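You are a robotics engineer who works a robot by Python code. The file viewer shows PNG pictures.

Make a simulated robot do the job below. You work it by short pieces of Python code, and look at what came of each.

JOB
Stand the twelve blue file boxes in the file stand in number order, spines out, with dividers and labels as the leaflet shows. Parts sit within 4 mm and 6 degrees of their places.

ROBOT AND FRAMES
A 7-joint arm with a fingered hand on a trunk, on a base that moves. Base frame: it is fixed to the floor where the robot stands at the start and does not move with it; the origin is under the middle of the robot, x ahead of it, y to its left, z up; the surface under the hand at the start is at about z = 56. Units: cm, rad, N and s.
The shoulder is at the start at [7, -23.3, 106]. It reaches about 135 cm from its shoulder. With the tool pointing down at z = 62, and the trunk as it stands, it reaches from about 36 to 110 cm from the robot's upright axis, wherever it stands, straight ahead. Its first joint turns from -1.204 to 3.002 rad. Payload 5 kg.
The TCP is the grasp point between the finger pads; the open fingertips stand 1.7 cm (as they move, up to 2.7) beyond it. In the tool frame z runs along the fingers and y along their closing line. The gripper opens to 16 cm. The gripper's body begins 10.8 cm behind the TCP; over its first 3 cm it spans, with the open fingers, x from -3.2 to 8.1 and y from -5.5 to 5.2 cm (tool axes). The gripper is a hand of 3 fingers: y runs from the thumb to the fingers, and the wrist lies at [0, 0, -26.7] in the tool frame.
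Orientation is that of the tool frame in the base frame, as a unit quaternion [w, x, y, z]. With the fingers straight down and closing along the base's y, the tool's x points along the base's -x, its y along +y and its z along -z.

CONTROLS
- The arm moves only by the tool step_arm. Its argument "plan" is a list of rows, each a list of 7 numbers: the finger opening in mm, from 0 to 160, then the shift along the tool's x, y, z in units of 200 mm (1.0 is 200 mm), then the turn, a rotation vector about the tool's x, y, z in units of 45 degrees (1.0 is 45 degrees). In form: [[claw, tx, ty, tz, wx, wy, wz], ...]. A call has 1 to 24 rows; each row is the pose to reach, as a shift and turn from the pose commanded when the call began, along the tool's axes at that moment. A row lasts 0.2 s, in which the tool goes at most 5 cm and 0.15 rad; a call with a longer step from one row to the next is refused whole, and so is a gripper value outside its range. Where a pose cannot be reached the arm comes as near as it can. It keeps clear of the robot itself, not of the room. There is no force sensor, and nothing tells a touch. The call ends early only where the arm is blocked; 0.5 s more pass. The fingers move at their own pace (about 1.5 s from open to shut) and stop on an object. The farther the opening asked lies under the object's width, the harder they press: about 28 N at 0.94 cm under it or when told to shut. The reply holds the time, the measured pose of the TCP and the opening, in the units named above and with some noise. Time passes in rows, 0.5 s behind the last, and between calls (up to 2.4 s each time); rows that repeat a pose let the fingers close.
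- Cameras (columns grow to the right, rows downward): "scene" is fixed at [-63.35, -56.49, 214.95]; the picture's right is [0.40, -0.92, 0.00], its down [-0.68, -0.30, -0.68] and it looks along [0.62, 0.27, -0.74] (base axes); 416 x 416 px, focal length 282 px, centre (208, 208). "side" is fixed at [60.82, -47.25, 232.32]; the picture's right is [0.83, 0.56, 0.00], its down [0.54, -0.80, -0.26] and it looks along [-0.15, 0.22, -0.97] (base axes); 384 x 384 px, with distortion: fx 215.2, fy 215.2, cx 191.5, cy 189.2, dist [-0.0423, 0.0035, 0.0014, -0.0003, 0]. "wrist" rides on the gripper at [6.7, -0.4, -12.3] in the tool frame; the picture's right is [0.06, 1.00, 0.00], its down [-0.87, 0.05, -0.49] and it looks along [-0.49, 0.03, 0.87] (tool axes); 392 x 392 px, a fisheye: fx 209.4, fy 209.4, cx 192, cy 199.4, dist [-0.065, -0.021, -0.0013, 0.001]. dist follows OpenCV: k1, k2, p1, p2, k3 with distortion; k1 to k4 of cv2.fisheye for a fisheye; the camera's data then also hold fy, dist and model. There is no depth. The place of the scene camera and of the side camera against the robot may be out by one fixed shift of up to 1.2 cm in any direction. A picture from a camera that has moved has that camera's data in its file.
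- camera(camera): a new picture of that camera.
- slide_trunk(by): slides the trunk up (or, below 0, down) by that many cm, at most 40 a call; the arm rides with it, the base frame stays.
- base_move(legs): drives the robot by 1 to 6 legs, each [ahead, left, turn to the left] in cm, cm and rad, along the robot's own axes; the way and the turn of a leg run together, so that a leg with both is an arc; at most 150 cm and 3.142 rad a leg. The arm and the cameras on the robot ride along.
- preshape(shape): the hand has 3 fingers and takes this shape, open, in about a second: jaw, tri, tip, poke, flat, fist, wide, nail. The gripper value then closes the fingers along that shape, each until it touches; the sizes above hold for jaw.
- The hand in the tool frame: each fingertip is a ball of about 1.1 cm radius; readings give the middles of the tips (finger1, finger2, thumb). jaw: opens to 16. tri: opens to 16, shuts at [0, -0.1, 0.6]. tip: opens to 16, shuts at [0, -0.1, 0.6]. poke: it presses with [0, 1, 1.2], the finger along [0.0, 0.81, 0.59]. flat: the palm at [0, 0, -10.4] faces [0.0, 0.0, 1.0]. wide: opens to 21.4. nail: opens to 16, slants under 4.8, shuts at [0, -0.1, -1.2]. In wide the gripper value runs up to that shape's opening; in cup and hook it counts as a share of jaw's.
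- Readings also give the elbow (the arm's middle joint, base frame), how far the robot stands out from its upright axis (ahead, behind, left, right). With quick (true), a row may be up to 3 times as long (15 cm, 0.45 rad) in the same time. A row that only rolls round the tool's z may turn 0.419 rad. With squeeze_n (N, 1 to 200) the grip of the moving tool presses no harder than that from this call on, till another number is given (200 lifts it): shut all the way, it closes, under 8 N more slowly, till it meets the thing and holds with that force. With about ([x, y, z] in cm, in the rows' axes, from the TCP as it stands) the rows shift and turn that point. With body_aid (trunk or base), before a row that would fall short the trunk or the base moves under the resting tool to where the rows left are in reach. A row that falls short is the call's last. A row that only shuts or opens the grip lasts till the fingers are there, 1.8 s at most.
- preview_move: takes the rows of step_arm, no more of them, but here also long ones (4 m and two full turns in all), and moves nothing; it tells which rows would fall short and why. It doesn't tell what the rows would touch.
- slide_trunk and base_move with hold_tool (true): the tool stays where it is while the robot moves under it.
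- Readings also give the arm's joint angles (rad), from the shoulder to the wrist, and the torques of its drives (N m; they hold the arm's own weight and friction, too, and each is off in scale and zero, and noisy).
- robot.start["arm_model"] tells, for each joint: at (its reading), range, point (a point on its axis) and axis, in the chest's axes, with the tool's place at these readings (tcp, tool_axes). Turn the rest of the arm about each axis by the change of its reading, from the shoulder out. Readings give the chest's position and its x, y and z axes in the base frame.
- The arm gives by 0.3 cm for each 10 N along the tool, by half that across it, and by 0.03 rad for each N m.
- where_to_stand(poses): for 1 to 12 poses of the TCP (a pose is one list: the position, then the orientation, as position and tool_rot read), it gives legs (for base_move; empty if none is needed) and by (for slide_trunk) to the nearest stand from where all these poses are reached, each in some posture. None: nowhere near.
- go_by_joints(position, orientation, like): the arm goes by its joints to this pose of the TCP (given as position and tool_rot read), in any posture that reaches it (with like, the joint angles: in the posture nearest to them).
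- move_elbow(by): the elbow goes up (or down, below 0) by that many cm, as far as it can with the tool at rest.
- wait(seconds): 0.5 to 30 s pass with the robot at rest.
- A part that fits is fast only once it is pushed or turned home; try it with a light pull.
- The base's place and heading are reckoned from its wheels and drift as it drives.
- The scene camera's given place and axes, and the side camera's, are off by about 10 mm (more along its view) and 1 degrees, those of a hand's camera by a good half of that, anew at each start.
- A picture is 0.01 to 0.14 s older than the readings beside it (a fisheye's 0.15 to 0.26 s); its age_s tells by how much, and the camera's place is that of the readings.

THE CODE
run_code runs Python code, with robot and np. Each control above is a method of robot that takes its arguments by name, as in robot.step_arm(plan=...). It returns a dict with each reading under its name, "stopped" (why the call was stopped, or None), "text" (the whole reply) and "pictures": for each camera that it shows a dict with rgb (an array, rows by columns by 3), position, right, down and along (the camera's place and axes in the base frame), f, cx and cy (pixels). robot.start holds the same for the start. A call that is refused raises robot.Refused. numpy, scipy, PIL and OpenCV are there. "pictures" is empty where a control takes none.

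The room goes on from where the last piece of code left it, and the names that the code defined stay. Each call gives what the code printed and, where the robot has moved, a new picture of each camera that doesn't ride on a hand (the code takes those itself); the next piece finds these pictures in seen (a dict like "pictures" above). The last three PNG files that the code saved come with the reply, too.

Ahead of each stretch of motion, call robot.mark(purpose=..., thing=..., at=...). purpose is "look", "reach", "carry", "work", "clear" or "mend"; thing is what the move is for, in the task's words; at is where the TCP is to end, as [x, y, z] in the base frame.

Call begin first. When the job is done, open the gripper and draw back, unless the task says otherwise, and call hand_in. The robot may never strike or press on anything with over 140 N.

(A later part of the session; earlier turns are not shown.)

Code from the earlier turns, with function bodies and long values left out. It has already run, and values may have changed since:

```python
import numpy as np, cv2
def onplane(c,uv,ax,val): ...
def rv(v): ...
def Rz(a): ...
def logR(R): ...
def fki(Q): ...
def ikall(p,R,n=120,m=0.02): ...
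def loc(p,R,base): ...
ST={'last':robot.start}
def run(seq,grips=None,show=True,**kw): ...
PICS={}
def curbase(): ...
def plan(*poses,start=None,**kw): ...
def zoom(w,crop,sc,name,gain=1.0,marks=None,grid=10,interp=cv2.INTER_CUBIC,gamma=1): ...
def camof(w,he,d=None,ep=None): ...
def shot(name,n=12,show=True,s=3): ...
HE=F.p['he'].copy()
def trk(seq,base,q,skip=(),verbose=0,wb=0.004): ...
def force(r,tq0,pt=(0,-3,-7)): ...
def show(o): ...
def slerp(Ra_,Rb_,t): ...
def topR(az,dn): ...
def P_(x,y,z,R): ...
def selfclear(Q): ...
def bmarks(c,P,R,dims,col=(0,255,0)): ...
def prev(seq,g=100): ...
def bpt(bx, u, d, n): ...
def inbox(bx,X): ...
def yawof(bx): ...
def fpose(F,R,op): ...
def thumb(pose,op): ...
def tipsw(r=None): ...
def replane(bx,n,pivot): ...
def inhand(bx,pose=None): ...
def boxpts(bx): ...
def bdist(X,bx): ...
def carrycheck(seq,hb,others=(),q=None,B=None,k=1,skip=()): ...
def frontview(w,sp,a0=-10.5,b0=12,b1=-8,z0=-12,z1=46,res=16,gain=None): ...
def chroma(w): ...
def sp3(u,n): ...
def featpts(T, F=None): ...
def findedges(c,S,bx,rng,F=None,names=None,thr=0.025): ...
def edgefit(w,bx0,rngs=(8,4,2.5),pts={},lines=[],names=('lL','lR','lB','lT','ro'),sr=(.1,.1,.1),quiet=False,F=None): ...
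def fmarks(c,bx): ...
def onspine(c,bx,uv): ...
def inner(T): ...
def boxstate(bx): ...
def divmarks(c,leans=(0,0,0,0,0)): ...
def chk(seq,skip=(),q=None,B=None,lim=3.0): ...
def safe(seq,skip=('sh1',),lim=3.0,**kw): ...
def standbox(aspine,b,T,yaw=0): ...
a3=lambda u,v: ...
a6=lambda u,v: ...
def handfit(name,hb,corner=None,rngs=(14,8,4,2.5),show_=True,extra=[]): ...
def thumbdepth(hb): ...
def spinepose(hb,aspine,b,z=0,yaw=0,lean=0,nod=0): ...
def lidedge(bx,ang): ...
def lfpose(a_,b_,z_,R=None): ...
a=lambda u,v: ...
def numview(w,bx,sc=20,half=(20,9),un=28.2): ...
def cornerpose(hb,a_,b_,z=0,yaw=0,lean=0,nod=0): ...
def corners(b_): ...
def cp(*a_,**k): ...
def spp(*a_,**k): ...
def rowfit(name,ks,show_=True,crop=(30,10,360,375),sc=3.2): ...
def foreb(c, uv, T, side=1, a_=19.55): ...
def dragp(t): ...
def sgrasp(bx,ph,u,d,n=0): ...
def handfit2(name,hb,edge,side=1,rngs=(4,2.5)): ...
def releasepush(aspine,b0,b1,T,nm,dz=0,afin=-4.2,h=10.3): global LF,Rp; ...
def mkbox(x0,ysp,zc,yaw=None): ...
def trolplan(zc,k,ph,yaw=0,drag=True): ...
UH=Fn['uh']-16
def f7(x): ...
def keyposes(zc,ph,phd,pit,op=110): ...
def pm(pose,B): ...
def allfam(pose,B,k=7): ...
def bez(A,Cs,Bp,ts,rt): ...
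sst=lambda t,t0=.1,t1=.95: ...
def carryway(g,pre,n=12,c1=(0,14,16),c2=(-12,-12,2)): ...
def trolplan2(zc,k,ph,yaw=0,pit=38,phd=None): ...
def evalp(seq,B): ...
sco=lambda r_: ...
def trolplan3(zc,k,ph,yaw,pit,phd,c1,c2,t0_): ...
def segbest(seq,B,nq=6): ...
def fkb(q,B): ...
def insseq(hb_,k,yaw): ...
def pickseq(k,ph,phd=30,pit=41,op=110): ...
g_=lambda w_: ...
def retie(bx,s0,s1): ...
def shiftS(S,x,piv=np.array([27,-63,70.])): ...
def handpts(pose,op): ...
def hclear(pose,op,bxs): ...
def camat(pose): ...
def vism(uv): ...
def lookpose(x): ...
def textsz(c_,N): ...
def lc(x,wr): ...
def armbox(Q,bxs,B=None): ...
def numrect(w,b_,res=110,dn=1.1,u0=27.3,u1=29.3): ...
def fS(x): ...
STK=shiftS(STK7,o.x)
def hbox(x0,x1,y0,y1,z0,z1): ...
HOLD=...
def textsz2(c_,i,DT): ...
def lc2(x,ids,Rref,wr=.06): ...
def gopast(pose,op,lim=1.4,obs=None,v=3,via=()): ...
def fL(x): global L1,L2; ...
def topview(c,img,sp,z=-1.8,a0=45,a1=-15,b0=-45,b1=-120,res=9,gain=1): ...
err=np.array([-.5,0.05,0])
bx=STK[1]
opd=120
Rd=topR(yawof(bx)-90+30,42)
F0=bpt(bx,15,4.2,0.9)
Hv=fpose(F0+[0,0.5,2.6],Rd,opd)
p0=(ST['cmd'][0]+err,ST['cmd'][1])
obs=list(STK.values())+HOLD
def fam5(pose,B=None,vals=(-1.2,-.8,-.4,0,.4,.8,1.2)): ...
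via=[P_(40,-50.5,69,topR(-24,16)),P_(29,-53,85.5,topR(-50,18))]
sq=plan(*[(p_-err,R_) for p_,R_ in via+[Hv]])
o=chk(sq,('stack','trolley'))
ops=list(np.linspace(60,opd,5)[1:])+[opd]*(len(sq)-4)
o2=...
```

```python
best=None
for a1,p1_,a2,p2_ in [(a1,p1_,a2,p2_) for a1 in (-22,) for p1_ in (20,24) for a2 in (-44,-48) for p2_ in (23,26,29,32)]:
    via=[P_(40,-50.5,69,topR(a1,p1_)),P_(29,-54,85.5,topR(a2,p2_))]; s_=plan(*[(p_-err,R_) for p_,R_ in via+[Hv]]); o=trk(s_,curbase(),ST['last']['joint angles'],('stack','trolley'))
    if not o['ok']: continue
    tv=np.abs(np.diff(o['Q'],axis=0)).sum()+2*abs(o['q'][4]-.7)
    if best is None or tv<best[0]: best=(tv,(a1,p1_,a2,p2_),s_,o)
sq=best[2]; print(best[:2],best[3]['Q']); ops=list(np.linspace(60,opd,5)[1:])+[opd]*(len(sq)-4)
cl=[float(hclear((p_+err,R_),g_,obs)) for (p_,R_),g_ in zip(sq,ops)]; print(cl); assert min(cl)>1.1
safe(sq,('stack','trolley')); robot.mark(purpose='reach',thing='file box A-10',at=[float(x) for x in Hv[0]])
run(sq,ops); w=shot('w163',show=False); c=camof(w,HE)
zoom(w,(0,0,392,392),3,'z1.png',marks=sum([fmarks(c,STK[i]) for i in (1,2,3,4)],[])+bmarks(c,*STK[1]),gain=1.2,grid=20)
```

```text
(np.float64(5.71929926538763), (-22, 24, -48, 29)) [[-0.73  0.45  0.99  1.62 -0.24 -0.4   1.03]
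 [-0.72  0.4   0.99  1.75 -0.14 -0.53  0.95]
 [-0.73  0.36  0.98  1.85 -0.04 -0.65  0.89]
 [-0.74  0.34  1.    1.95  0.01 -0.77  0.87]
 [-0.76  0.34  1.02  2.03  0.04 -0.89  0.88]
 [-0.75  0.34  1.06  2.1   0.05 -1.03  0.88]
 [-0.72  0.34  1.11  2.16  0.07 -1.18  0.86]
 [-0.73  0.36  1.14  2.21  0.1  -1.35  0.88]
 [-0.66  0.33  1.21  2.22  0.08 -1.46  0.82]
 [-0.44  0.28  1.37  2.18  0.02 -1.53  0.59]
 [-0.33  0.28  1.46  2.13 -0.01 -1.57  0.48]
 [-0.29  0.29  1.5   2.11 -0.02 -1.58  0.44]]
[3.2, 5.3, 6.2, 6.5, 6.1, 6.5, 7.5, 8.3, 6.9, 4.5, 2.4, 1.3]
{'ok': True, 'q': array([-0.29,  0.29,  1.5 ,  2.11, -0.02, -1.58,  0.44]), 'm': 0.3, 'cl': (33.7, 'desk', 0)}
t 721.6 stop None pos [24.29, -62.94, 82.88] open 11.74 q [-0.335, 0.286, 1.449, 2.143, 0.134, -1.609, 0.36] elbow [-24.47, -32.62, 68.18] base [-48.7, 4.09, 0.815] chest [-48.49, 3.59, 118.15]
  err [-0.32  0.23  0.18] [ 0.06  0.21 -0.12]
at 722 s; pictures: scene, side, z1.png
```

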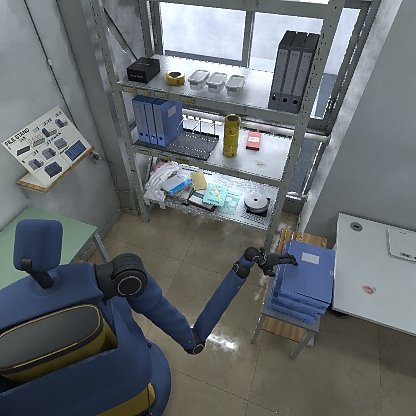

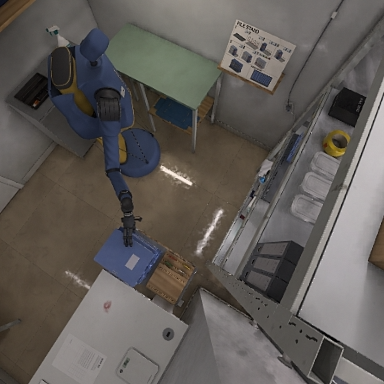

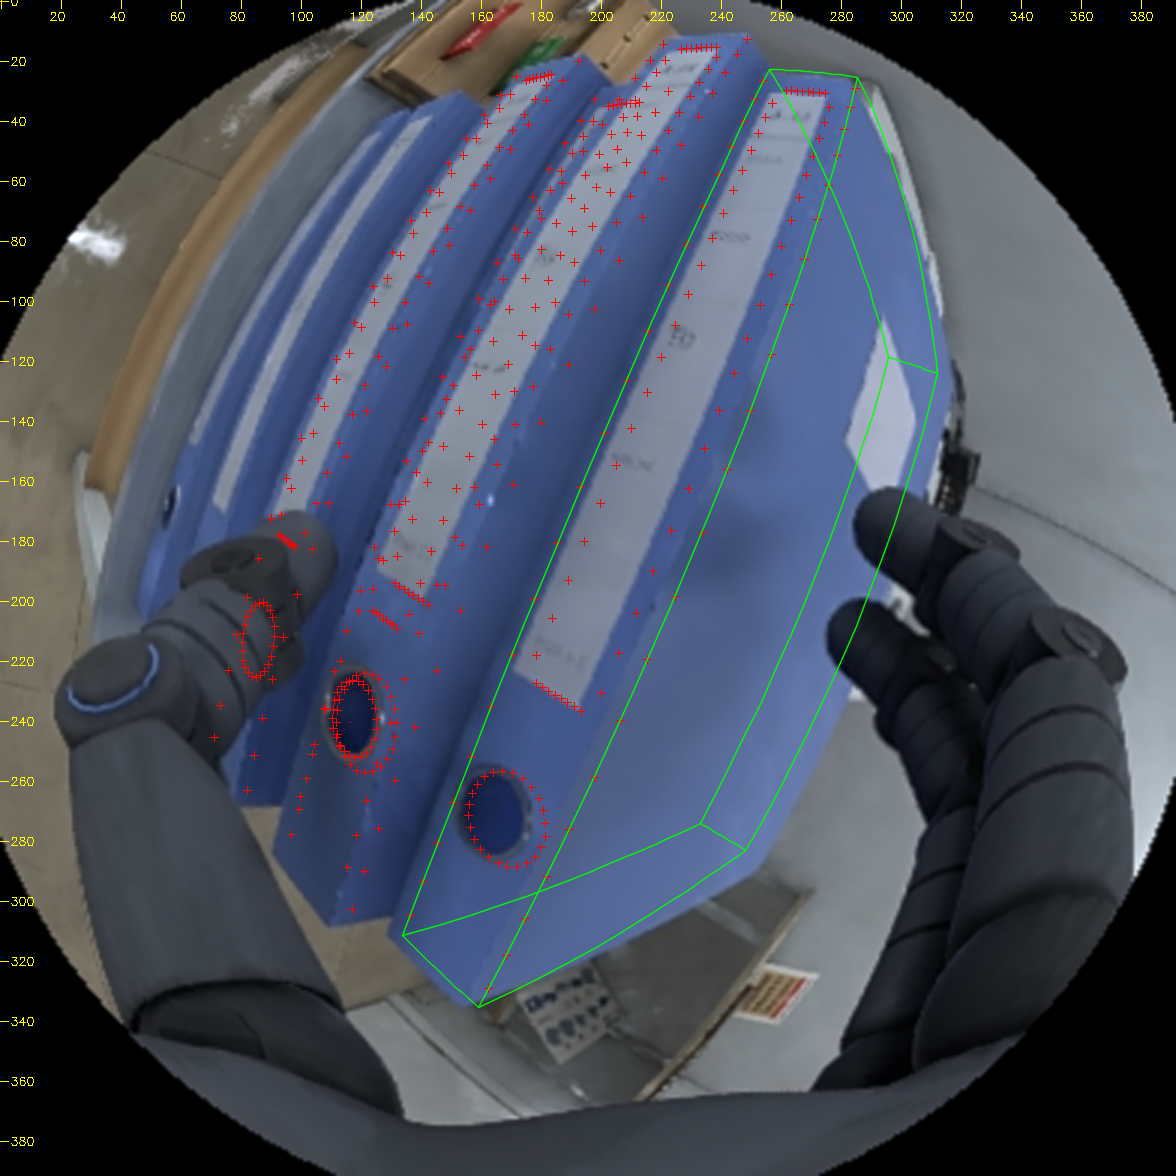

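```python
def flatfit(name,b0,rngs=(8,4,2.5),names=('lL','lR','lB','lT','ro'),sr=(.01,.01,.05),quiet=False):
    b_=edgefit(PICS[name],b0,rngs=rngs,names=names,sr=sr,quiet=quiet); print('  spine@11',bpt(b_,11,0,-1.75).round(2),'yaw %.1f'%yawof(b_),'n',b_[1][:,2].round(3)); return b_
b1=flatfit('w163',STK[1]); b2=flatfit('w163',STK[2]); print(bpt(STK[1],11,0,-1.75),bpt(STK[2],11,0,-1.75))
w=PICS['w163']; c=camof(w,HE); zoom(w,(0,0,392,392),3,'z1.png',marks=fmarks(c,b1)+fmarks(c,b2)+bmarks(c,*b1),gain=1.2,grid=20)
print(inbox(b1,tipsw()),inbox(b2,tipsw()))
```

```text
d(u,v,n) [ 0.04  0.29 -0.26] rot(u,v,n) [ 3.62  0.18 -1.31] sd deg [0.7  0.12 0.19] {'lL': (20, 0.2), 'lR': (20, 0.1), 'lB': (8, -0.0), 'lT': (8, -0.1), 'ro': (16, -0.1)}
  spine@11 [ 22.81 -63.82  82.13] yaw 3.0 n [ 0.01 -0.06  1.  ]
d(u,v,n) [ 0.1   0.26 -0.28] rot(u,v,n) [ 2.66  0.14 -1.2 ] sd deg [0.48 0.16 0.14] {'lL': (20, -0.0), 'lR': (20, -0.0), 'lB': (8, 0.2), 'lT': (8, -0.1), 'ro': (24, 0.2)}
  spine@11 [ 23.59 -61.5   78.59] yaw 1.7 n [ 0.   -0.05  1.  ]
[ 22.78 -64.09  82.39] [ 23.5  -61.75  78.87]
[[16.5  2.6  4. ]
 [13.9  4.1  3.9]
 [10.2 -4.3 -7. ]] [[15.7  4.7  7.6]
 [13.1  6.3  7.5]
 [ 9.2 -2.2 -3.3]]
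at 722 s; pictures: z1.png
```

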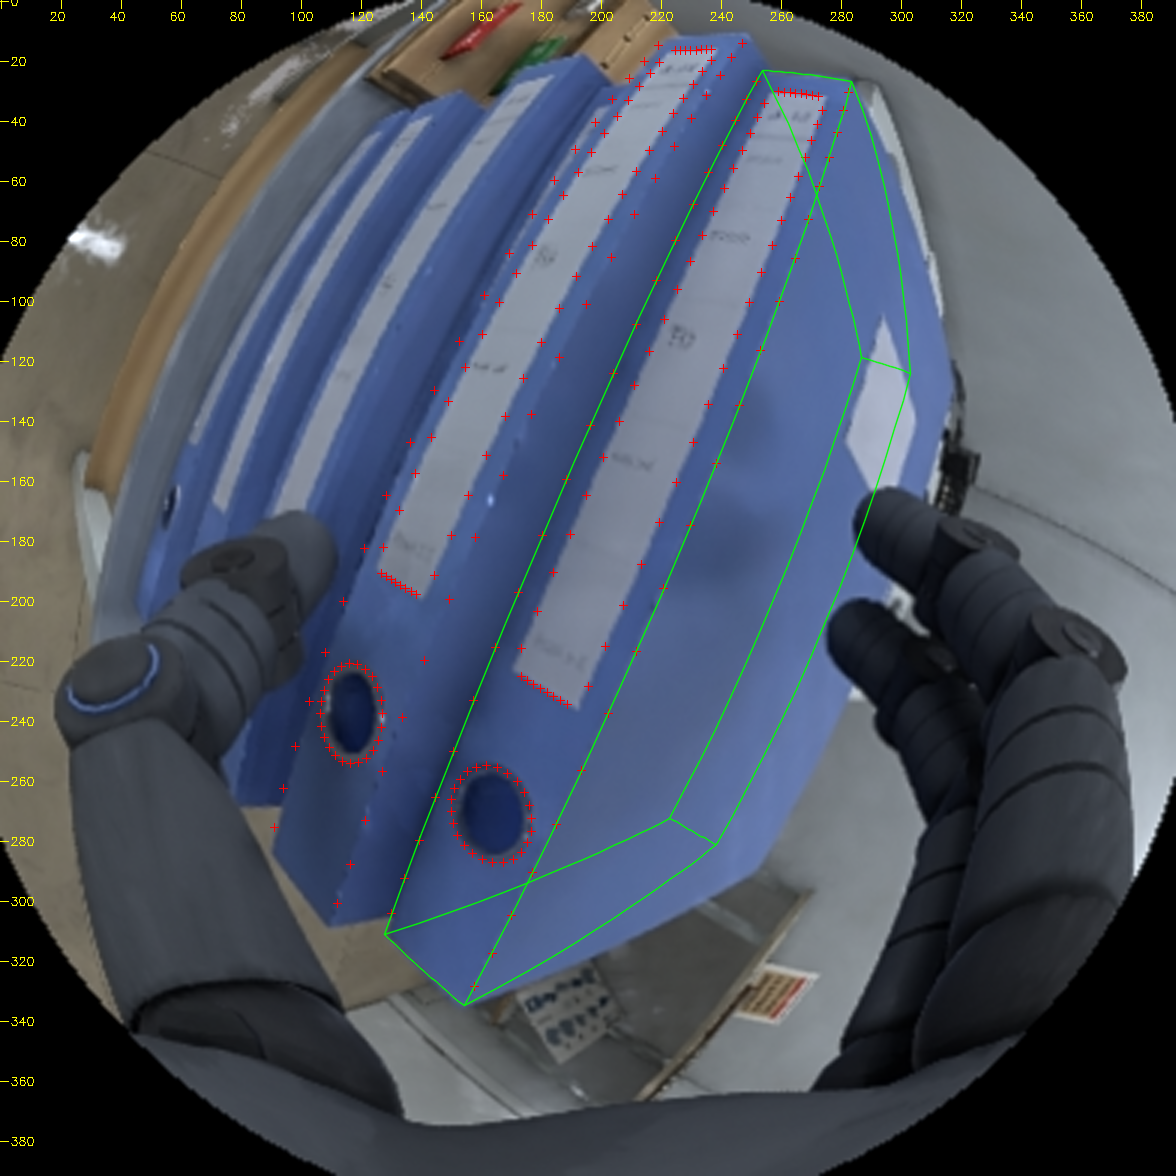

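```python
SRF=(.0005,.002,.05)
b1=flatfit('w163',STK[1],sr=SRF); b2=flatfit('w163',STK[2],sr=SRF); STK[1],STK[2]=b1,b2
r=ST['last']; err=PICS['w163']['tp'][0]-ST['cmd'][0]; print('err',err); FT=np.array(r['fingertips']); Fm_=FT[:2].mean(0); print(Fm_)
def fp2(F,R): return (F-R@Fm_-err,R)
F0=bpt(b1,15,4.2,0.45); nrm=b1[1][:,1]
dn_=plan(fp2(F0,Rd),v=1.2); print(hclear((dn_[-1][0]+err,Rd),opd,[STK[i] for i in range(2,9)])); safe(dn_,('stack','trolley'))
robot.mark(purpose='reach',thing='file box A-10',at=[float(x) for x in dn_[-1][0]]); tq0=np.array(r['joint torques'])
r=run(dn_); print(inbox(b1,tipsw()),force(r,tq0,Fm_)[0],np.array(r['fingertips'])-FT)
```

```text
d(u,v,n) [ 0.06  0.35 -0.22] rot(u,v,n) [ 0.01  0.24 -1.41] sd deg [0.03 0.13 0.19] {'lL': (20, 0.7), 'lR': (20, 0.4), 'lB': (8, 0.0), 'lT': (8, -0.2), 'ro': (16, 0.0)}
  spine@11 [ 22.82 -63.77  82.16] yaw 2.9 n [0. 0. 1.]
d(u,v,n) [ 0.11  0.3  -0.24] rot(u,v,n) [ 0.01  0.1  -1.2 ] sd deg [0.03 0.13 0.12] {'lL': (20, 0.5), 'lR': (20, 0.3), 'lB': (8, 0.2), 'lT': (8, -0.2), 'ro': (24, 0.5)}
  spine@11 [ 23.6  -61.47  78.63] yaw 1.7 n [ 0. -0.  1.]
err [-0.29  0.29  0.17]
[-0.04  7.01  0.72]
1.2
{'ok': True, 'q': array([-0.32,  0.25,  1.45,  2.08,  0.13, -1.52,  0.35]), 'm': 0.41, 'cl': (34.1, 'desk', 2)}
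t 722.6 stop None pos [23.91, -63.7, 79.8] open 12.09 q [-0.339, 0.243, 1.44, 2.115, 0.138, -1.529, 0.361] elbow [-26.53, -31.25, 67.47] base [-48.69, 4.1, 0.817] chest [-48.47, 3.46, 118.19]
  err [-0.51  0.    0.36] [-0.44  0.11 -0.01]
[[16.1  3.7  1. ]
 [13.6  5.3  1. ]
 [ 9.8 -3.8 -9.9]] [-2.7  0.6 -6.1] [[ 0.03  0.26 -0.15]
 [ 0.02  0.36 -0.16]
 [ 0.    0.    0.  ]]
at 723 s; pictures: scene, side
```

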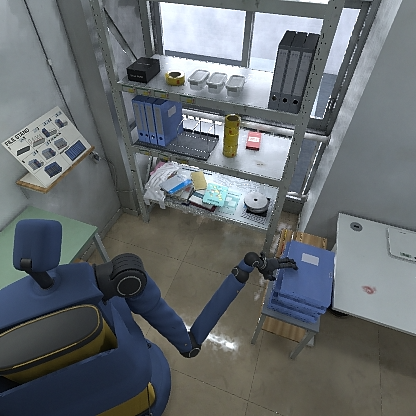

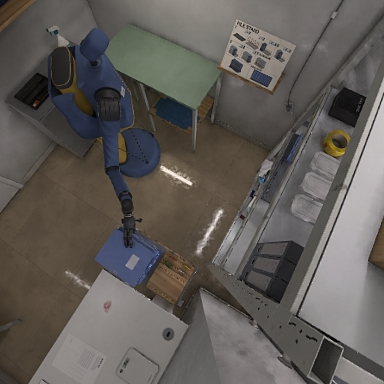

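```python
c0=ST['cmd']; tgt=(c0[0]+nrm*6.8+[0,0,.05],c0[1]); sq=plan(tgt,v=1.5); safe(sq,('stack','trolley'))
robot.mark(purpose='work',thing='file box A-10 (draw it out of the pile)',at=[float(x) for x in tgt[0]])
r=run(sq); print(force(r,tq0,Fm_)[0],np.array(r['fingertips'])-FT); w=shot('w164',show=False); c=camof(w,HE)
b1n=(b1[0]+nrm*6.6,b1[1],b1[2])
zoom(w,(0,0,392,392),3,'z1.png',marks=fmarks(c,b1n)+fmarks(c,b2)+bmarks(c,*b1n),gain=1.2,grid=20)
```

```text
{'ok': True, 'q': array([-0.47,  0.24,  1.28,  2.18,  0.18, -1.58,  0.55]), 'm': 0.33, 'cl': (34.8, 'desk', 0)}
t 724.3 stop None pos [23.57, -56.92, 79.89] open 11.96 q [-0.517, 0.248, 1.258, 2.215, 0.194, -1.595, 0.59] elbow [-32.14, -37.14, 71.08] base [-48.69, 4.1, 0.815] chest [-48.51, 3.42, 118.18]
  err [-0.51 -0.01  0.4 ] [-0.47 -0.16 -0.28]
[-11.1   0.7  -6.8] [[ 0.04 -0.09 -0.07]
 [ 0.04  0.17 -0.15]
 [ 0.    0.    0.  ]]
at 724 s; pictures: scene, side, z1.png
```

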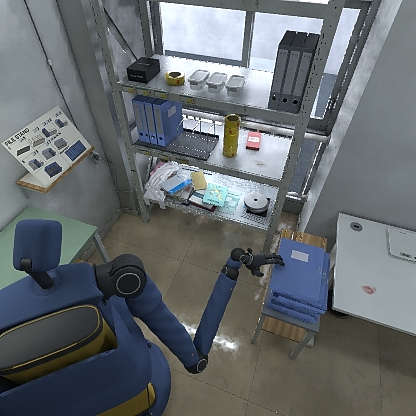

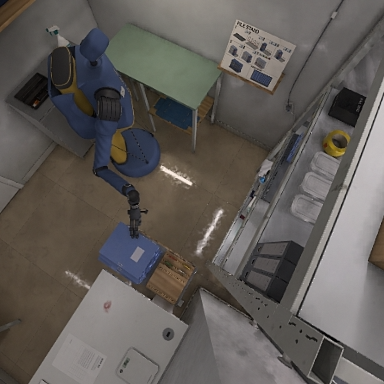

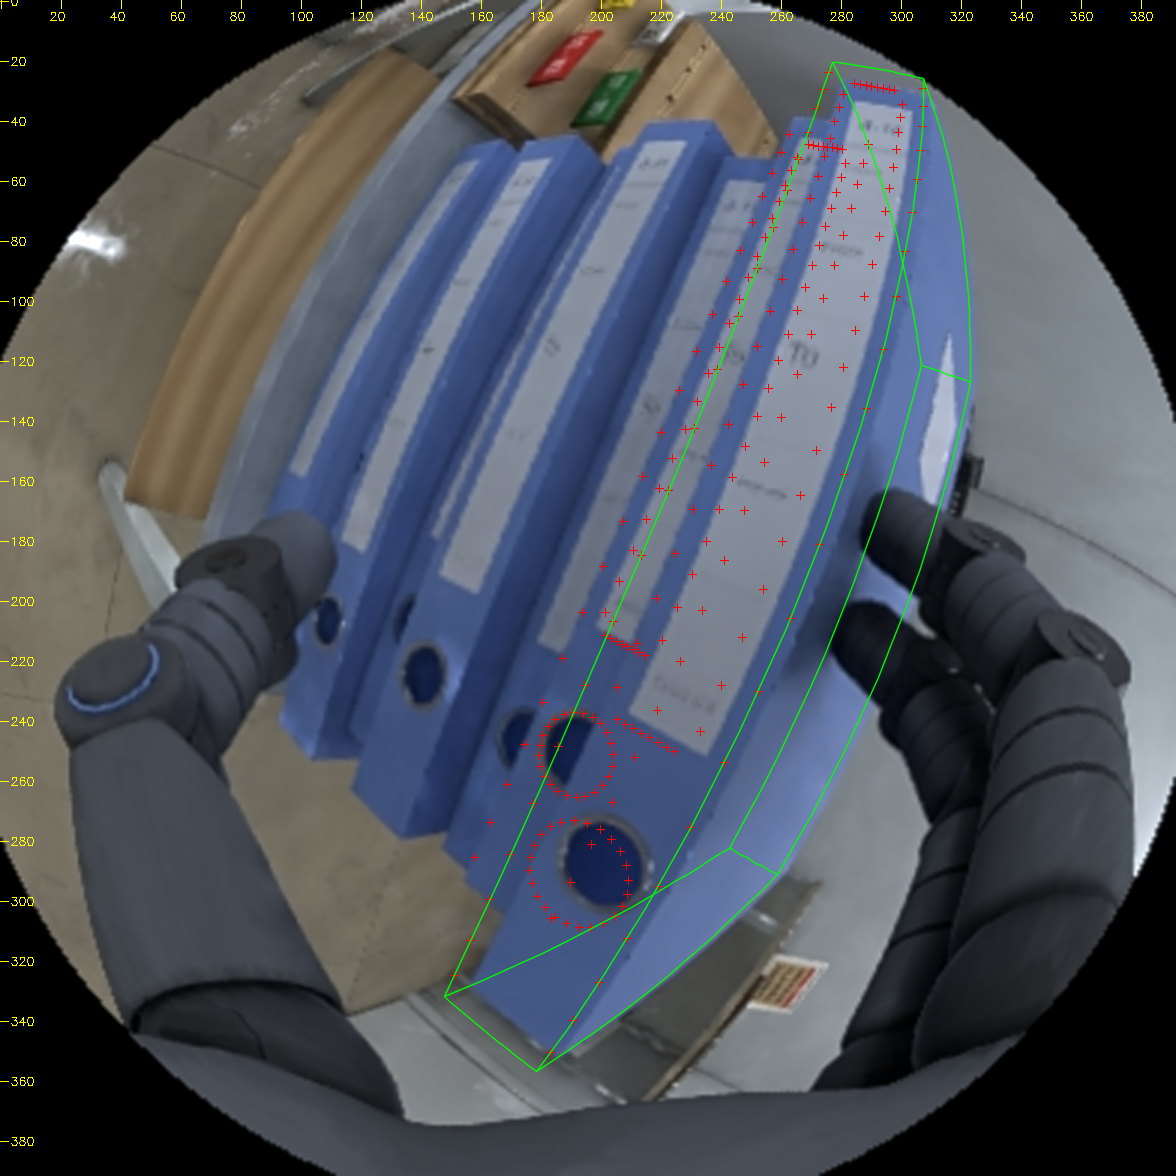

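```python
def ringguess(name,b0,uv):
    c=camof(PICS[name],HE); X0=b0[0]+b0[1]@np.array([UH,12,0]); X=onplane(c,uv,2,X0[2])[0]; return (b0[0]+X-X0,b0[1],b0[2])
g_=ringguess('w164',b1,(201,287.5)); print(g_[0]-b1[0])
b1n=flatfit('w164',g_,sr=(.02,.003,.05)); b2n=flatfit('w164',b2,rngs=(3,2),names=('lL','lB','ro'),sr=SRF)
print('overhang',inbox(b2n,bpt(b1n,11,0,0)), inbox(b1n,tipsw()))
w=PICS['w164']; c=camof(w,HE); zoom(w,(130,10,350,370),3.3,'z1.png',marks=fmarks(c,b1n)+bmarks(c,*b1n),gain=1.2,grid=20)
```

```text
[-0.24  5.39  0.  ]
d(u,v,n) [-0.06  0.12  0.01] rot(u,v,n) [ 5.01 -0.1   0.49] sd deg [1.1  0.07 0.16] {'lL': (20, 0.2), 'lR': (20, 0.2), 'lB': (8, 0.2), 'lT': (8, -0.1), 'ro': (24, 0.2)}
  spine@11 [ 22.52 -58.24  82.17] yaw 3.3 n [ 0.01 -0.09  1.  ]
d(u,v,n) [ 0.1   0.16 -0.05] rot(u,v,n) [-0.    0.01  0.14] sd deg [0.03 0.11 0.24] {'lL': (20, 0.0), 'lB': (6, 0.1), 'ro': (13, 0.1)}
  spine@11 [ 23.69 -61.3   78.57] yaw 1.9 n [ 0. -0.  1.]
overhang [ 9.9 -2.9  3.6] [[ 16.    2.1   1. ]
 [ 13.5   3.7   1.2]
 [  9.9  -4.3 -10.2]]
at 724 s; pictures: z1.png
```

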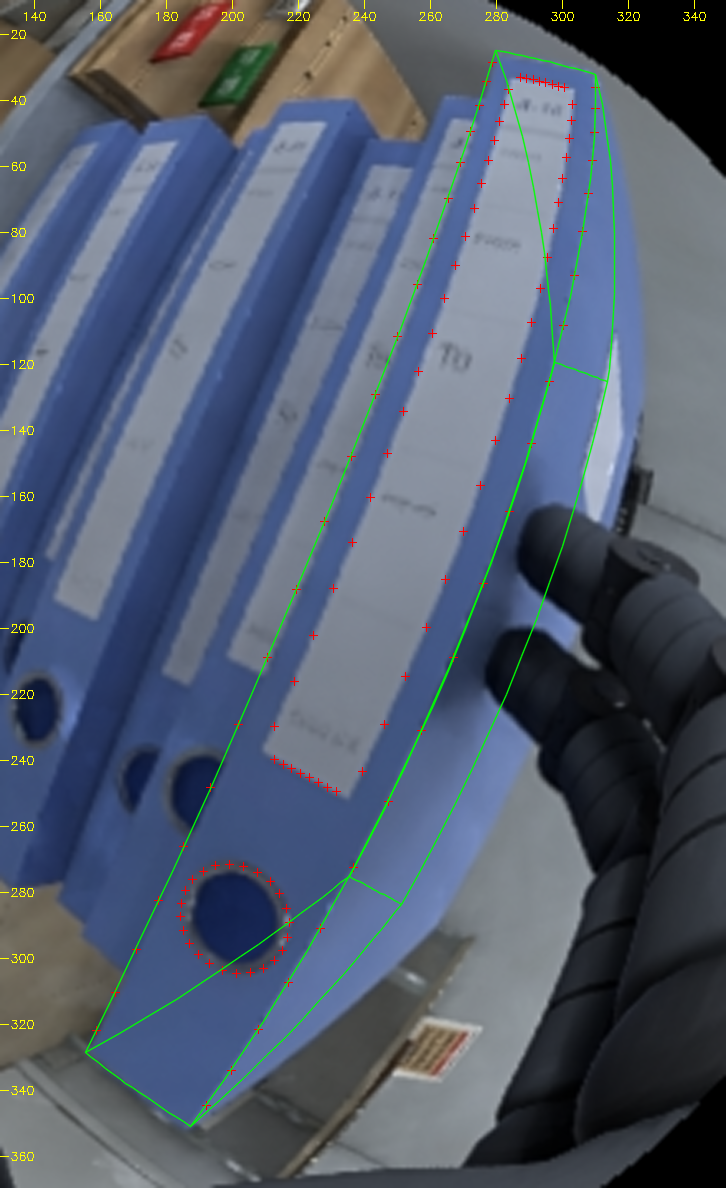

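```python
c0=ST['cmd']; tgt=(c0[0]+nrm*1.3+[0,0,-.1],c0[1]); sq=plan(tgt,v=.8); safe(sq,('stack','trolley'))
r=run(sq); print(force(r,tq0,Fm_)[0],np.array(r['fingertips'])-FT); w=shot('w165',show=False)
b1n=replane(b1n,[0,0,1],bpt(b1n,11,0,-1.75))
b1m=flatfit('w165',(b1n[0]+nrm*1.0,b1n[1],b1n[2]),rngs=(10,5,2.5),sr=SRF); b2n=flatfit('w165',b2n,rngs=(3,2),names=('lL','lB','ro'),sr=SRF)
print('overhang',inbox(b2n,bpt(b1m,11,0,0)), inbox(b1m,tipsw()))
c=camof(w,HE); zoom(w,(130,10,350,370),3.3,'z1.png',marks=fmarks(c,b1m)+bmarks(c,*b1m),gain=1.2,grid=20)
```

```text
{'ok': True, 'q': array([-0.51,  0.25,  1.25,  2.2 ,  0.18, -1.59,  0.6 ]), 'm': 0.32, 'cl': (41.1, 'desk', 0)}
t 725.2 stop None pos [23.41, -55.58, 79.73] open 12.09 q [-0.55, 0.253, 1.227, 2.231, 0.197, -1.609, 0.639] elbow [-32.72, -38.6, 71.81] base [-48.7, 4.1, 0.815] chest [-48.51, 3.42, 118.18]
  err [-0.6   0.03  0.34] [-0.47 -0.16 -0.28]
[-11.4  -0.7  -8. ] [[ 0.   -0.31  0.08]
 [ 0.09  0.03 -0.1 ]
 [ 0.    0.    0.  ]]
d(u,v,n) [-0.19 -0.12 -0.55] rot(u,v,n) [-0.    0.06  1.72] sd deg [0.03 0.07 0.16] {'lL': (20, 0.0), 'lR': (20, 0.0), 'lB': (8, 0.1), 'lT': (8, -0.1), 'ro': (24, 0.2)}
  spine@11 [ 22.29 -57.35  81.62] yaw 5.1 n [0. 0. 1.]
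d(u,v,n) [-0.06  0.07 -0.2 ] rot(u,v,n) [-0.    0.    0.17] sd deg [0.03 0.11 0.31] {'lL': (14, -0.0), 'lB': (2, 0.1), 'ro': (9, 0.1)}
  spine@11 [ 23.64 -61.22  78.37] yaw 2.0 n [ 0. -0.  1.]
overhang [ 9.8 -3.9  3.2] [[16.   2.   0.9]
 [13.5  3.5  1.1]
 [10.1 -5.5 -9.4]]
at 725 s; pictures: scene, side, z1.png
```

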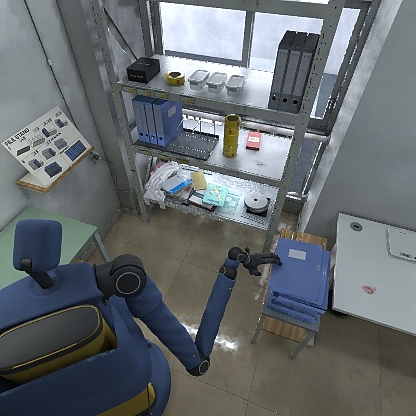

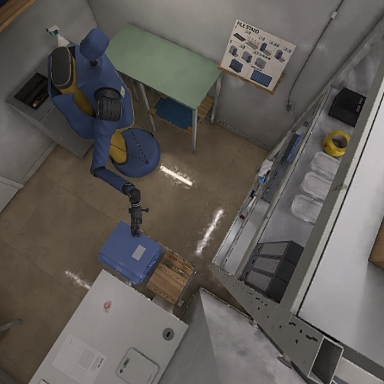

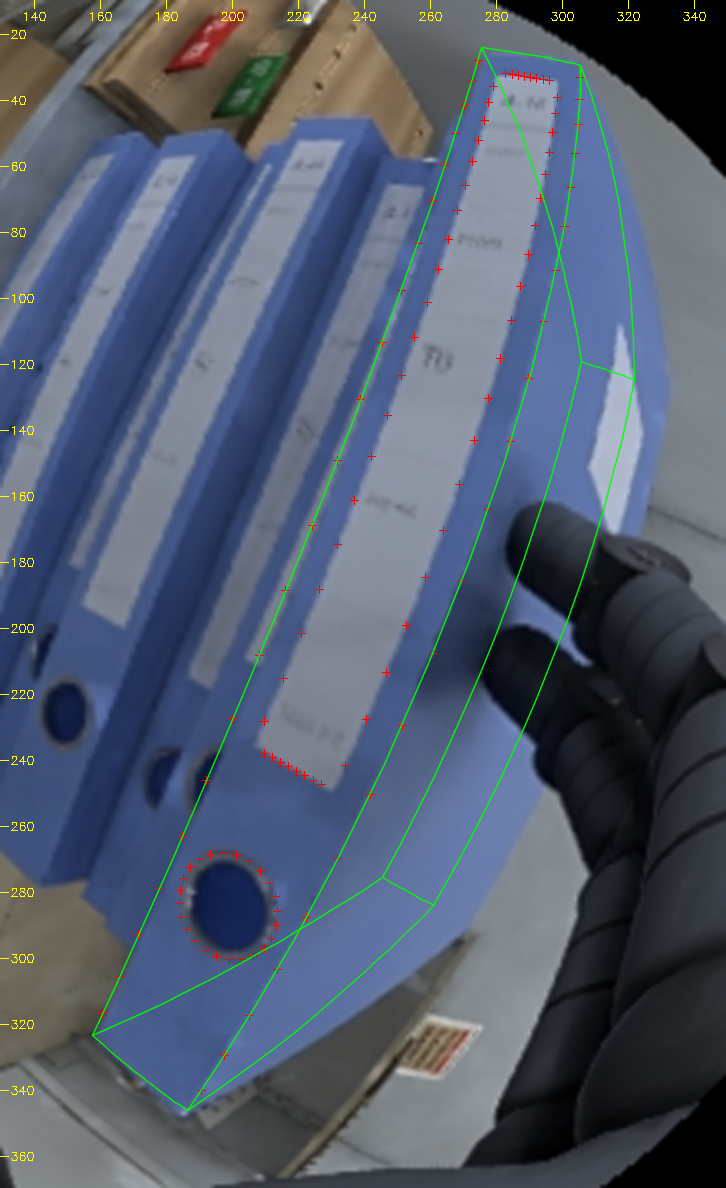

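```python
bx=(b1m[0]+[0,0,.45],b1m[1],b1m[2]); STK[1]=bx; STK[2]=(b2n[0]+[0,0,.15],b2n[1],b2n[2])
PHI=35
def pregrasp(bx,back=1.6,d=2.6,u=11,n=0): return sgrasp(bx,PHI,u,d-back,n=n)
pg=pregrasp(bx); err=np.array([-.5,.05,.1]); p0=(ST['cmd'][0]+err,ST['cmd'][1])
via=[(p0[0]+[0,0.2,1.6],slerp(p0[1],pg[1],.12)),((p0[0]+pg[0])/2+[0,0.3,1.4],slerp(p0[1],pg[1],.55))]
sq=plan(*[(p_-err,R_) for p_,R_ in via+[pg]],v=2.5); o=chk(sq,('stack','trolley')); print(o['Q']); ops=list(np.interp(np.arange(len(sq)),[0,1,len(sq)-1],[120,115,66]))
obs=list(STK.values())+HOLD
print([(float(hclear((p_+err,R_),g_,obs[:1])),float(hclear((p_+err,R_),g_,obs[1:]))) for (p_,R_),g_ in zip(sq,ops)],armbox(o['Q'],obs)); prev(sq,66)
```

```text
{'ok': False, 'why': 'jump 2', 'q': array([-0.94,  0.37,  1.04,  2.24,  0.35, -1.45,  0.97]), 'm': 0, 'cl': (42.4, 'desk', 0)}
Traceback (most recent call last):
  File "code412", line 6, in <module>
    sq=plan(*[(p_-err,R_) for p_,R_ in via+[pg]],v=2.5); o=chk(sq,('stack','trolley')); print(o['Q']); ops=list(np.interp(np.arange(len(sq)),[0,1,len(sq)-1],[120,115,66]))
                                                                                              ~^^^^^
KeyError: 'Q'
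at 725 s; pictures: none, as the robot has not moved
```

```python
def qfor(pose,q5=.85,B=None,qn=None):
    Q=ikall(*loc(*pose,B or curbase()),n=200,m=.03); Q=Q[(Q[:,1]<1.6)&(np.abs(Q[:,6])<2.7)&(Q[:,2]<1.9)]
    return Q[(np.abs(Q[:,4]-q5)+(0 if qn is None else .1*np.abs(Q-qn).sum(1))).argmin()]
def jrots(qa,qb,n,B=None): return [fkb(qa+(qb-qa)*t,B or curbase()) for t in np.linspace(0,1,n+1)]
def angles(R): return np.degrees([np.arctan2(R[1,2],R[0,2]),-np.arcsin(R[2,2]),np.arctan2(R[2,0],R[2,1])]).round()
qa=np.array(ST['last']['joint angles']); qb=qfor(pg,.85); J=jrots(qa,qb,6); print(qb)
for p_,R_ in J: print(p_.round(1),angles(R_))
print([angles(slerp(p0[1],pg[1],t)) for t in (0,.17,.33,.5,.67,.83,1)])
prev(sq,66)
for j in (0,1,2,3): print(j); fam5(sq[j],vals=(-.4,0,.4,.8,1.2))
```

```text
[-0.62  0.07  0.97  2.15  0.85 -0.56  0.18]
[ 23.1 -54.8  80.3] [-56.  41.  -0.]
[ 25.  -54.9  79.7] [-50.  36.   3.]
[ 26.2 -55.3  79.6] [-47.  29.   5.]
[ 26.5 -55.9  79.9] [-46.  22.   5.]
[ 25.9 -56.7  80.4] [-46.  15.   4.]
[ 24.4 -57.4  81.2] [-48.   8.   2.]
[ 22.  -57.9  82.1] [-50.   0.  -0.]
[array([-56.,  42.,  -0.]), array([-55.,  35.,   0.]), array([-54.,  28.,   1.]), array([-53.,  21.,   1.]), array([-52.,  14.,   0.]), array([-51.,   7.,   0.]), array([-50.,   0.,  -0.])]
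every row is in reach
fingertips at the last pose, as now bent (base frame): [[23.6, -57.5, 88.8], [21.3, -59.4, 89.1], [22.3, -58.3, 74.9]]
0
    [ 2.91  0.92  1.84  2.22 -0.41 -0.83 -2.58] E [ 12. -33. 148.] self 44
    [-0.44  0.23  1.38  2.22 -0.41 -1.56  1.03] E [-31. -34.  69.] self 13
    [ 2.24  0.76  1.99  2.22 -0.01 -0.81 -2.35] E [ 24. -12. 141.] self 47
    [ 2.21  0.75  1.99  2.22  0.01 -0.81 -2.34] E [ 24. -12. 140.] self 47
    [-0.54  0.25  1.27  2.22 -0.01 -1.55  0.8 ] E [-33. -38.  72.] self 14
    [-0.55  0.25  1.26  2.22  0.01 -1.55  0.79] E [-33. -38.  72.] self 15
    [ 1.67  0.56  1.96  2.22  0.41 -0.83 -2.11] E [ 28.   4. 122.] self 47
    [-0.64  0.29  1.15  2.22  0.41 -1.56  0.57] E [-34. -42.  75.] self 18
    [ 1.19  0.39  1.83  2.21  0.81 -0.9  -1.89] E [23. 10. 99.] self 43
    [-0.74  0.37  1.04  2.21  0.81 -1.58  0.35] E [-33. -47.  79.] self 22
    [ 0.72  0.3   1.62  2.19  1.21 -1.   -1.7 ] E [11.  5. 79.] self 33
    [-0.85  0.47  0.94  2.19  1.21 -1.61  0.15] E [-31. -52.  85.] self 28
1
    [ 2.4   0.86  2.06  2.24 -0.41 -0.97 -2.22] E [ 22. -20. 142.] self 47
    [-0.89  0.35  1.2   2.24 -0.41 -1.45  1.55] E [-38. -50.  85.] self 24
    [ 1.76  0.6   2.1   2.25 -0.01 -0.94 -1.91] E [ 28.   2. 125.] self 46
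    [ 1.73  0.58  2.09  2.25  0.01 -0.94 -1.9 ] E [ 28.   3. 124.] self 45
    [-0.92  0.35  1.12  2.25 -0.01 -1.45  1.24] E [-39. -51.  86.] self 24
    [-0.92  0.35  1.11  2.25  0.01 -1.45  1.23] E [-39. -51.  86.] self 24
    [ 1.19  0.34  1.93  2.24  0.41 -0.97 -1.59] E [21. 13. 98.] self 41
    [-0.95  0.37  1.02  2.24  0.41 -1.45  0.92] E [-38. -52.  87.] self 25
    [ 0.64  0.18  1.66  2.23  0.81 -1.04 -1.28] E [ 5.  7. 74.] self 27
    [-0.96  0.42  0.94  2.23  0.81 -1.45  0.61] E [-36. -53.  88.] self 27
    [ 0.08  0.18  1.32  2.22  1.21 -1.16 -0.97] E [-14. -12.  64.] self 11
    [-0.96  0.49  0.86  2.22  1.21 -1.46  0.3 ] E [-33. -54.  89.] self 29
2
    [ 1.56  0.55  2.24  2.25 -0.41 -1.   -1.44] E [ 28.   5. 115.] self 43
    [ 1.03  0.24  2.03  2.25 -0.01 -0.97 -1.1 ] E [16. 15. 89.] self 37
    [ 1.    0.23  2.02  2.25  0.01 -0.97 -1.08] E [15. 15. 88.] self 36
    [ 0.45  0.06  1.68  2.25  0.41 -1.   -0.75] E [-6.  6. 68.] self 16
    [-0.13  0.08  1.28  2.24  0.81 -1.07 -0.4 ] E [-26. -17.  63.] self 5
    [-0.71  0.32  0.91  2.22  1.21 -1.2  -0.01] E [-35. -44.  77.] self 19
3
    [ 0.96  0.22  2.16  2.23 -0.41 -0.87 -0.75] E [13. 14. 85.] self 34
    [ 0.52  0.02  1.85  2.24 -0.01 -0.85 -0.51] E [-5. 10. 69.] self 17
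    [ 0.5   0.02  1.83  2.24  0.01 -0.85 -0.5 ] E [-6.  9. 69.] self 16
    [ 0.02 -0.03  1.46  2.23  0.41 -0.87 -0.26] E [-25.  -7.  62.] self -1
    [-0.44  0.09  1.1   2.22  0.81 -0.94 -0.03] E [-36. -29.  67.] self 5
    [-0.84  0.34  0.82  2.21  1.21 -1.04  0.17] E [-37. -48.  82.] self 22
at 725 s; pictures: scene, side
```

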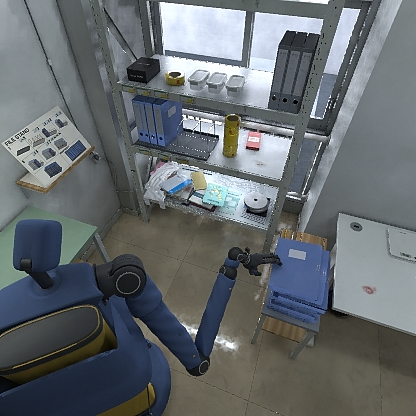

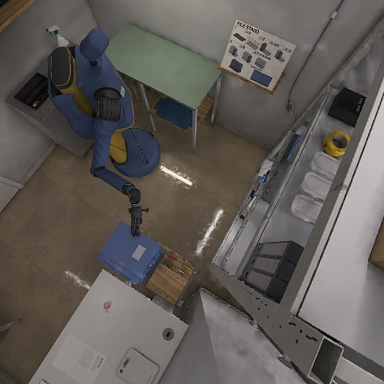

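```python
def blendway(p0,pg,qa,qb,lift,n=8):
    J=jrots(qa,qb,n); ts=np.linspace(0,1,n+1); out=[]
    for (p_,R_),t in list(zip(J,ts))[1:]:
        R_=rv(logR(p0[1]@J[0][1].T)*(1-t))@rv(logR(pg[1]@J[-1][1].T)*t)@R_; out.append((p0[0]+(pg[0]-p0[0])*t+lift(t,p_-(J[0][0]*(1-t)+J[-1][0]*t)),R_))
    return out
Wy=blendway(p0,pg,qa,qb,lambda t,dj:dj*[.6,0,0]+np.array([0,.3,1.3])*min(1,t/.12)*(1-t)**1.0)
sq=[(p_-err,R_) for p_,R_ in Wy]; sq+=[sq[-1]][:0]; ops=list(np.interp(np.arange(len(sq)),[0,1,len(sq)-1],[120,115,66]))
o=chk(sq,('stack','trolley')); print(o.get('Q')); obs=list(STK.values())+HOLD
cl=[(float(hclear(p_,g_,obs[:1])),float(hclear(p_,g_,obs[1:]))) for p_,g_ in zip(Wy,ops)]; print(cl); prev(sq,66)
```

```text
{'ok': True, 'q': array([-0.5 ,  0.01,  1.07,  2.14,  0.71, -0.53,  0.13]), 'm': 0.29, 'cl': (40.1, 'desk', 7)}
[[-0.47  0.22  1.28  2.22  0.17 -1.5   0.56]
 [-0.48  0.18  1.27  2.22  0.17 -1.37  0.56]
 [-0.54  0.17  1.22  2.22  0.27 -1.24  0.54]
 [-0.57  0.15  1.16  2.21  0.42 -1.11  0.45]
 [-0.56  0.11  1.13  2.2   0.52 -0.97  0.35]
 [-0.54  0.08  1.11  2.19  0.6  -0.82  0.27]
 [-0.52  0.04  1.09  2.17  0.66 -0.68  0.2 ]
 [-0.5   0.01  1.07  2.14  0.71 -0.53  0.13]]
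[(1.3, 4.9), (1.6, 5.2), (1.8, 5.4), (1.8, 5.4), (1.9, 4.5), (1.9, 3.5), (1.8, 2.7), (1.7, 1.9)]
every row is in reach
fingertips at the last pose, as now bent (base frame): [[23.6, -57.5, 88.8], [21.3, -59.4, 89.1], [22.3, -58.3, 74.9]]
at 725 s; pictures: scene, side
```

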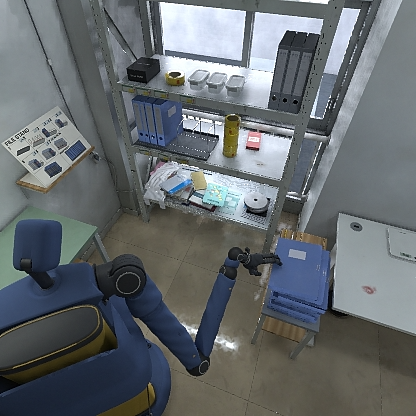

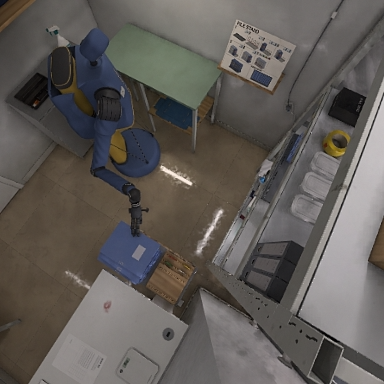

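```python
robot.mark(purpose='reach',thing='file box A-10',at=[float(x) for x in pg[0]])
run(sq,ops); w=shot('w166',show=False); c=camof(w,HE)
b_=flatfit('w166',bx,sr=SRF); print(inbox(b_,tipsw()))
zoom(w,(0,0,392,392),3,'z1.png',marks=fmarks(c,b_)+fmarks(c,STK[2])+bmarks(c,*b_),gain=1.2,grid=20)
```

```text
t 727.3 stop None pos [22.15, -58.01, 82.19] open 6.75 q [-0.639, 0.089, 0.93, 2.164, 0.909, -0.569, 0.162] elbow [-42.91, -35.39, 72.03] base [-48.7, 4.09, 0.815] chest [-48.52, 3.44, 118.17]
  err [-0.37 -0.04  0.22] [ 0.08 -0.04 -0.4 ]
d(u,v,n) [0.32 0.66 0.26] rot(u,v,n) [-0.   -0.22 -2.31] sd deg [0.03 0.06 0.14] {'lL': (20, 0.6), 'lR': (20, 0.7), 'lB': (8, 0.4), 'lT': (8, -0.2), 'ro': (24, 0.2)}
  spine@11 [ 22.56 -56.7   82.33] yaw 2.8 n [-0. -0.  1.]
[[12.1  0.8  2.3]
 [ 9.8  2.8  2.5]
 [10.9  1.7 -6.5]]
at 727 s; pictures: scene, side, z1.png
```

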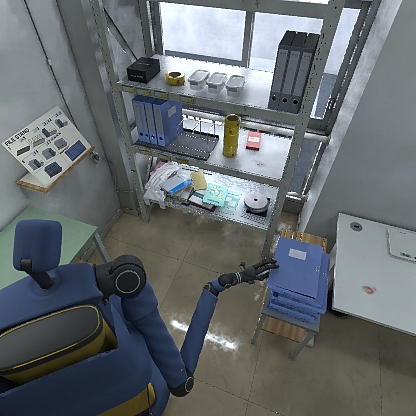

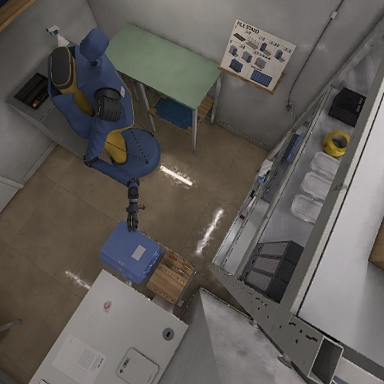

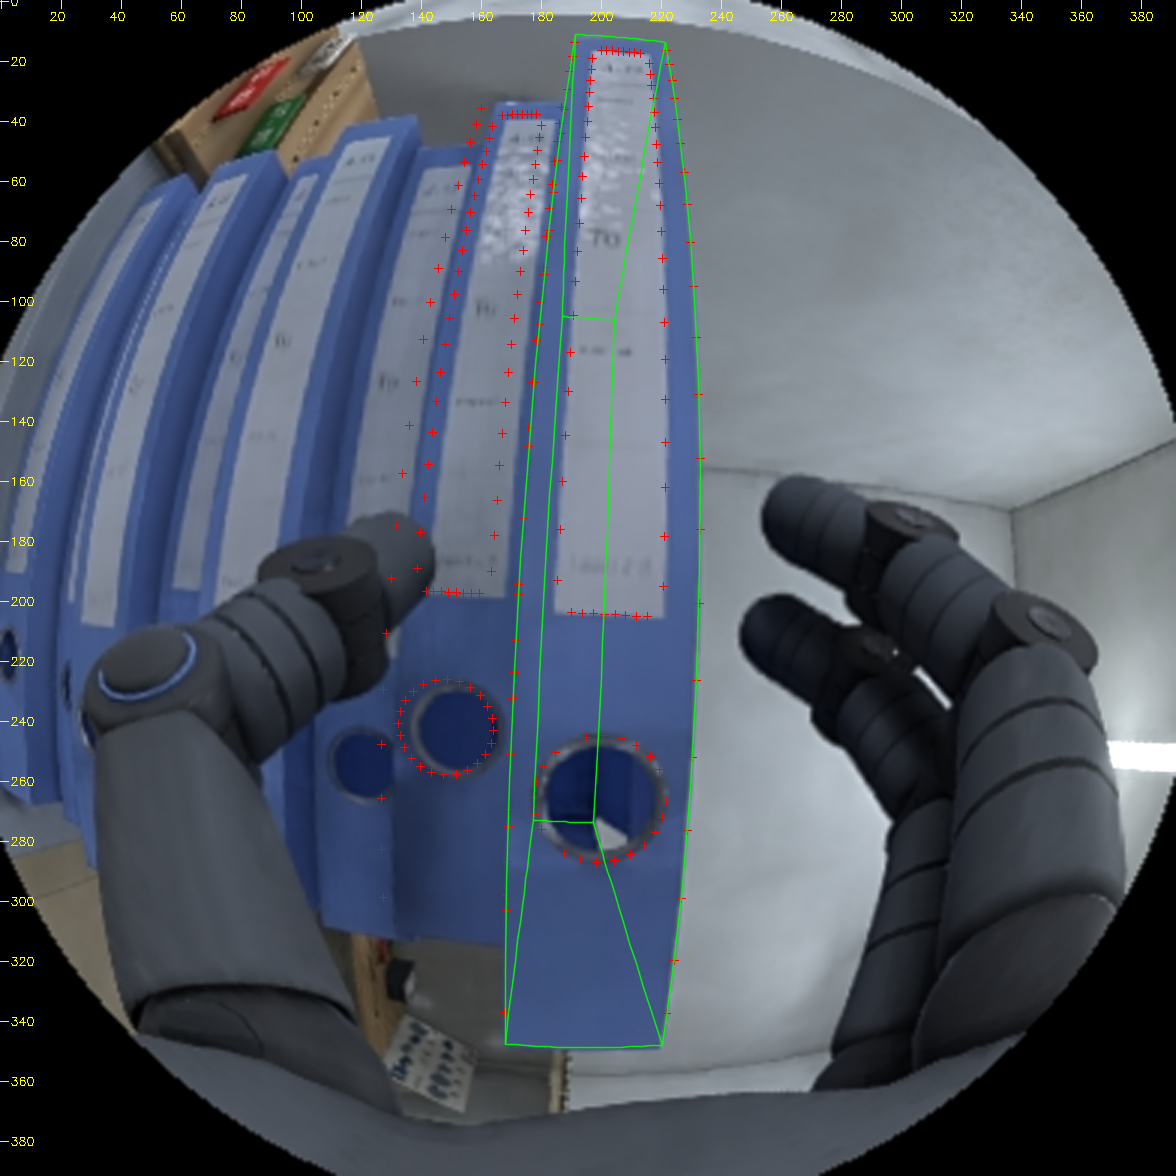

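```python
STK[1]=b_; b2_=flatfit('w166',STK[2],rngs=(7,4,2.5),sr=SRF); STK[2]=b2_
def grab(b_,name,nm,d=2.9,u=11,n=0.05):
    global err
    err=PICS[name]['tp'][0]-ST['cmd'][0]; g=sgrasp(b_,PHI,u,d,n=n); sq=plan((g[0]-err,g[1]),v=1.2); safe(sq,('stack','trolley','sh1'))
    robot.mark(purpose='reach',thing='file box '+nm,at=[float(x) for x in g[0]])
    r=run(sq+[sq[-1]],[min(ST['grip'],56)]*len(sq)+[12]); print(inbox(b_,tipsw()).tolist()); return r
r=grab(b_,'w166','A-10'); w=shot('w167',show=False); c=camof(w,HE)
hb=inhand(b_,w['tp']); bb=edgefit(w,b_,sr=(.003,.05,.1)); hb=inhand(bb,w['tp']); print(inbox(bb,tipsw()).tolist())
zoom(w,(100,0,300,392),3,'z1.png',marks=fmarks(c,bb)+bmarks(c,*bb),gain=1.2,grid=20)
```

```text
d(u,v,n) [-0.06  0.13  0.39] rot(u,v,n) [ 0.   -0.28 -1.05] sd deg [0.03 0.08 0.25] {'lL': (20, 0.4), 'lR': (20, 0.5), 'lB': (8, 0.7), 'lT': (8, -0.1), 'ro': (24, 0.2)}
  spine@11 [ 23.57 -61.12  78.92] yaw 1.0 n [-0. -0.  1.]
{'ok': True, 'q': array([-0.62,  0.12,  0.95,  2.12,  0.92, -0.58,  0.16]), 'm': 0.39, 'cl': (39.2, 'desk', 1)}
t 729.8 stop None pos [22.31, -59.15, 82.42] open 3.06 q [-0.616, 0.101, 0.949, 2.149, 0.932, -0.583, 0.136] elbow [-41.73, -34.99, 71.44] base [-48.69, 4.1, 0.815] chest [-48.5, 3.43, 118.16]
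  err [-0.47  0.04  0.23] [ 0.27  0.09 -0.14]
[[12.2, 2.0, 0.8], [9.8, 3.8, 0.9], [10.8, 2.7, -4.3]]
d(u,v,n) [-0.1   0.17  0.02] rot(u,v,n) [-0.04  0.26  0.34] sd deg [0.18 0.05 0.13] {'lL': (20, 0.6), 'lR': (20, 0.7), 'lB': (8, 0.3), 'lT': (8, -0.3), 'ro': (24, 0.0)}
[[12.3, 2.2, 0.8], [9.8, 4.0, 0.8], [10.9, 2.9, -4.3]]
at 730 s; pictures: scene, side, z1.png
```

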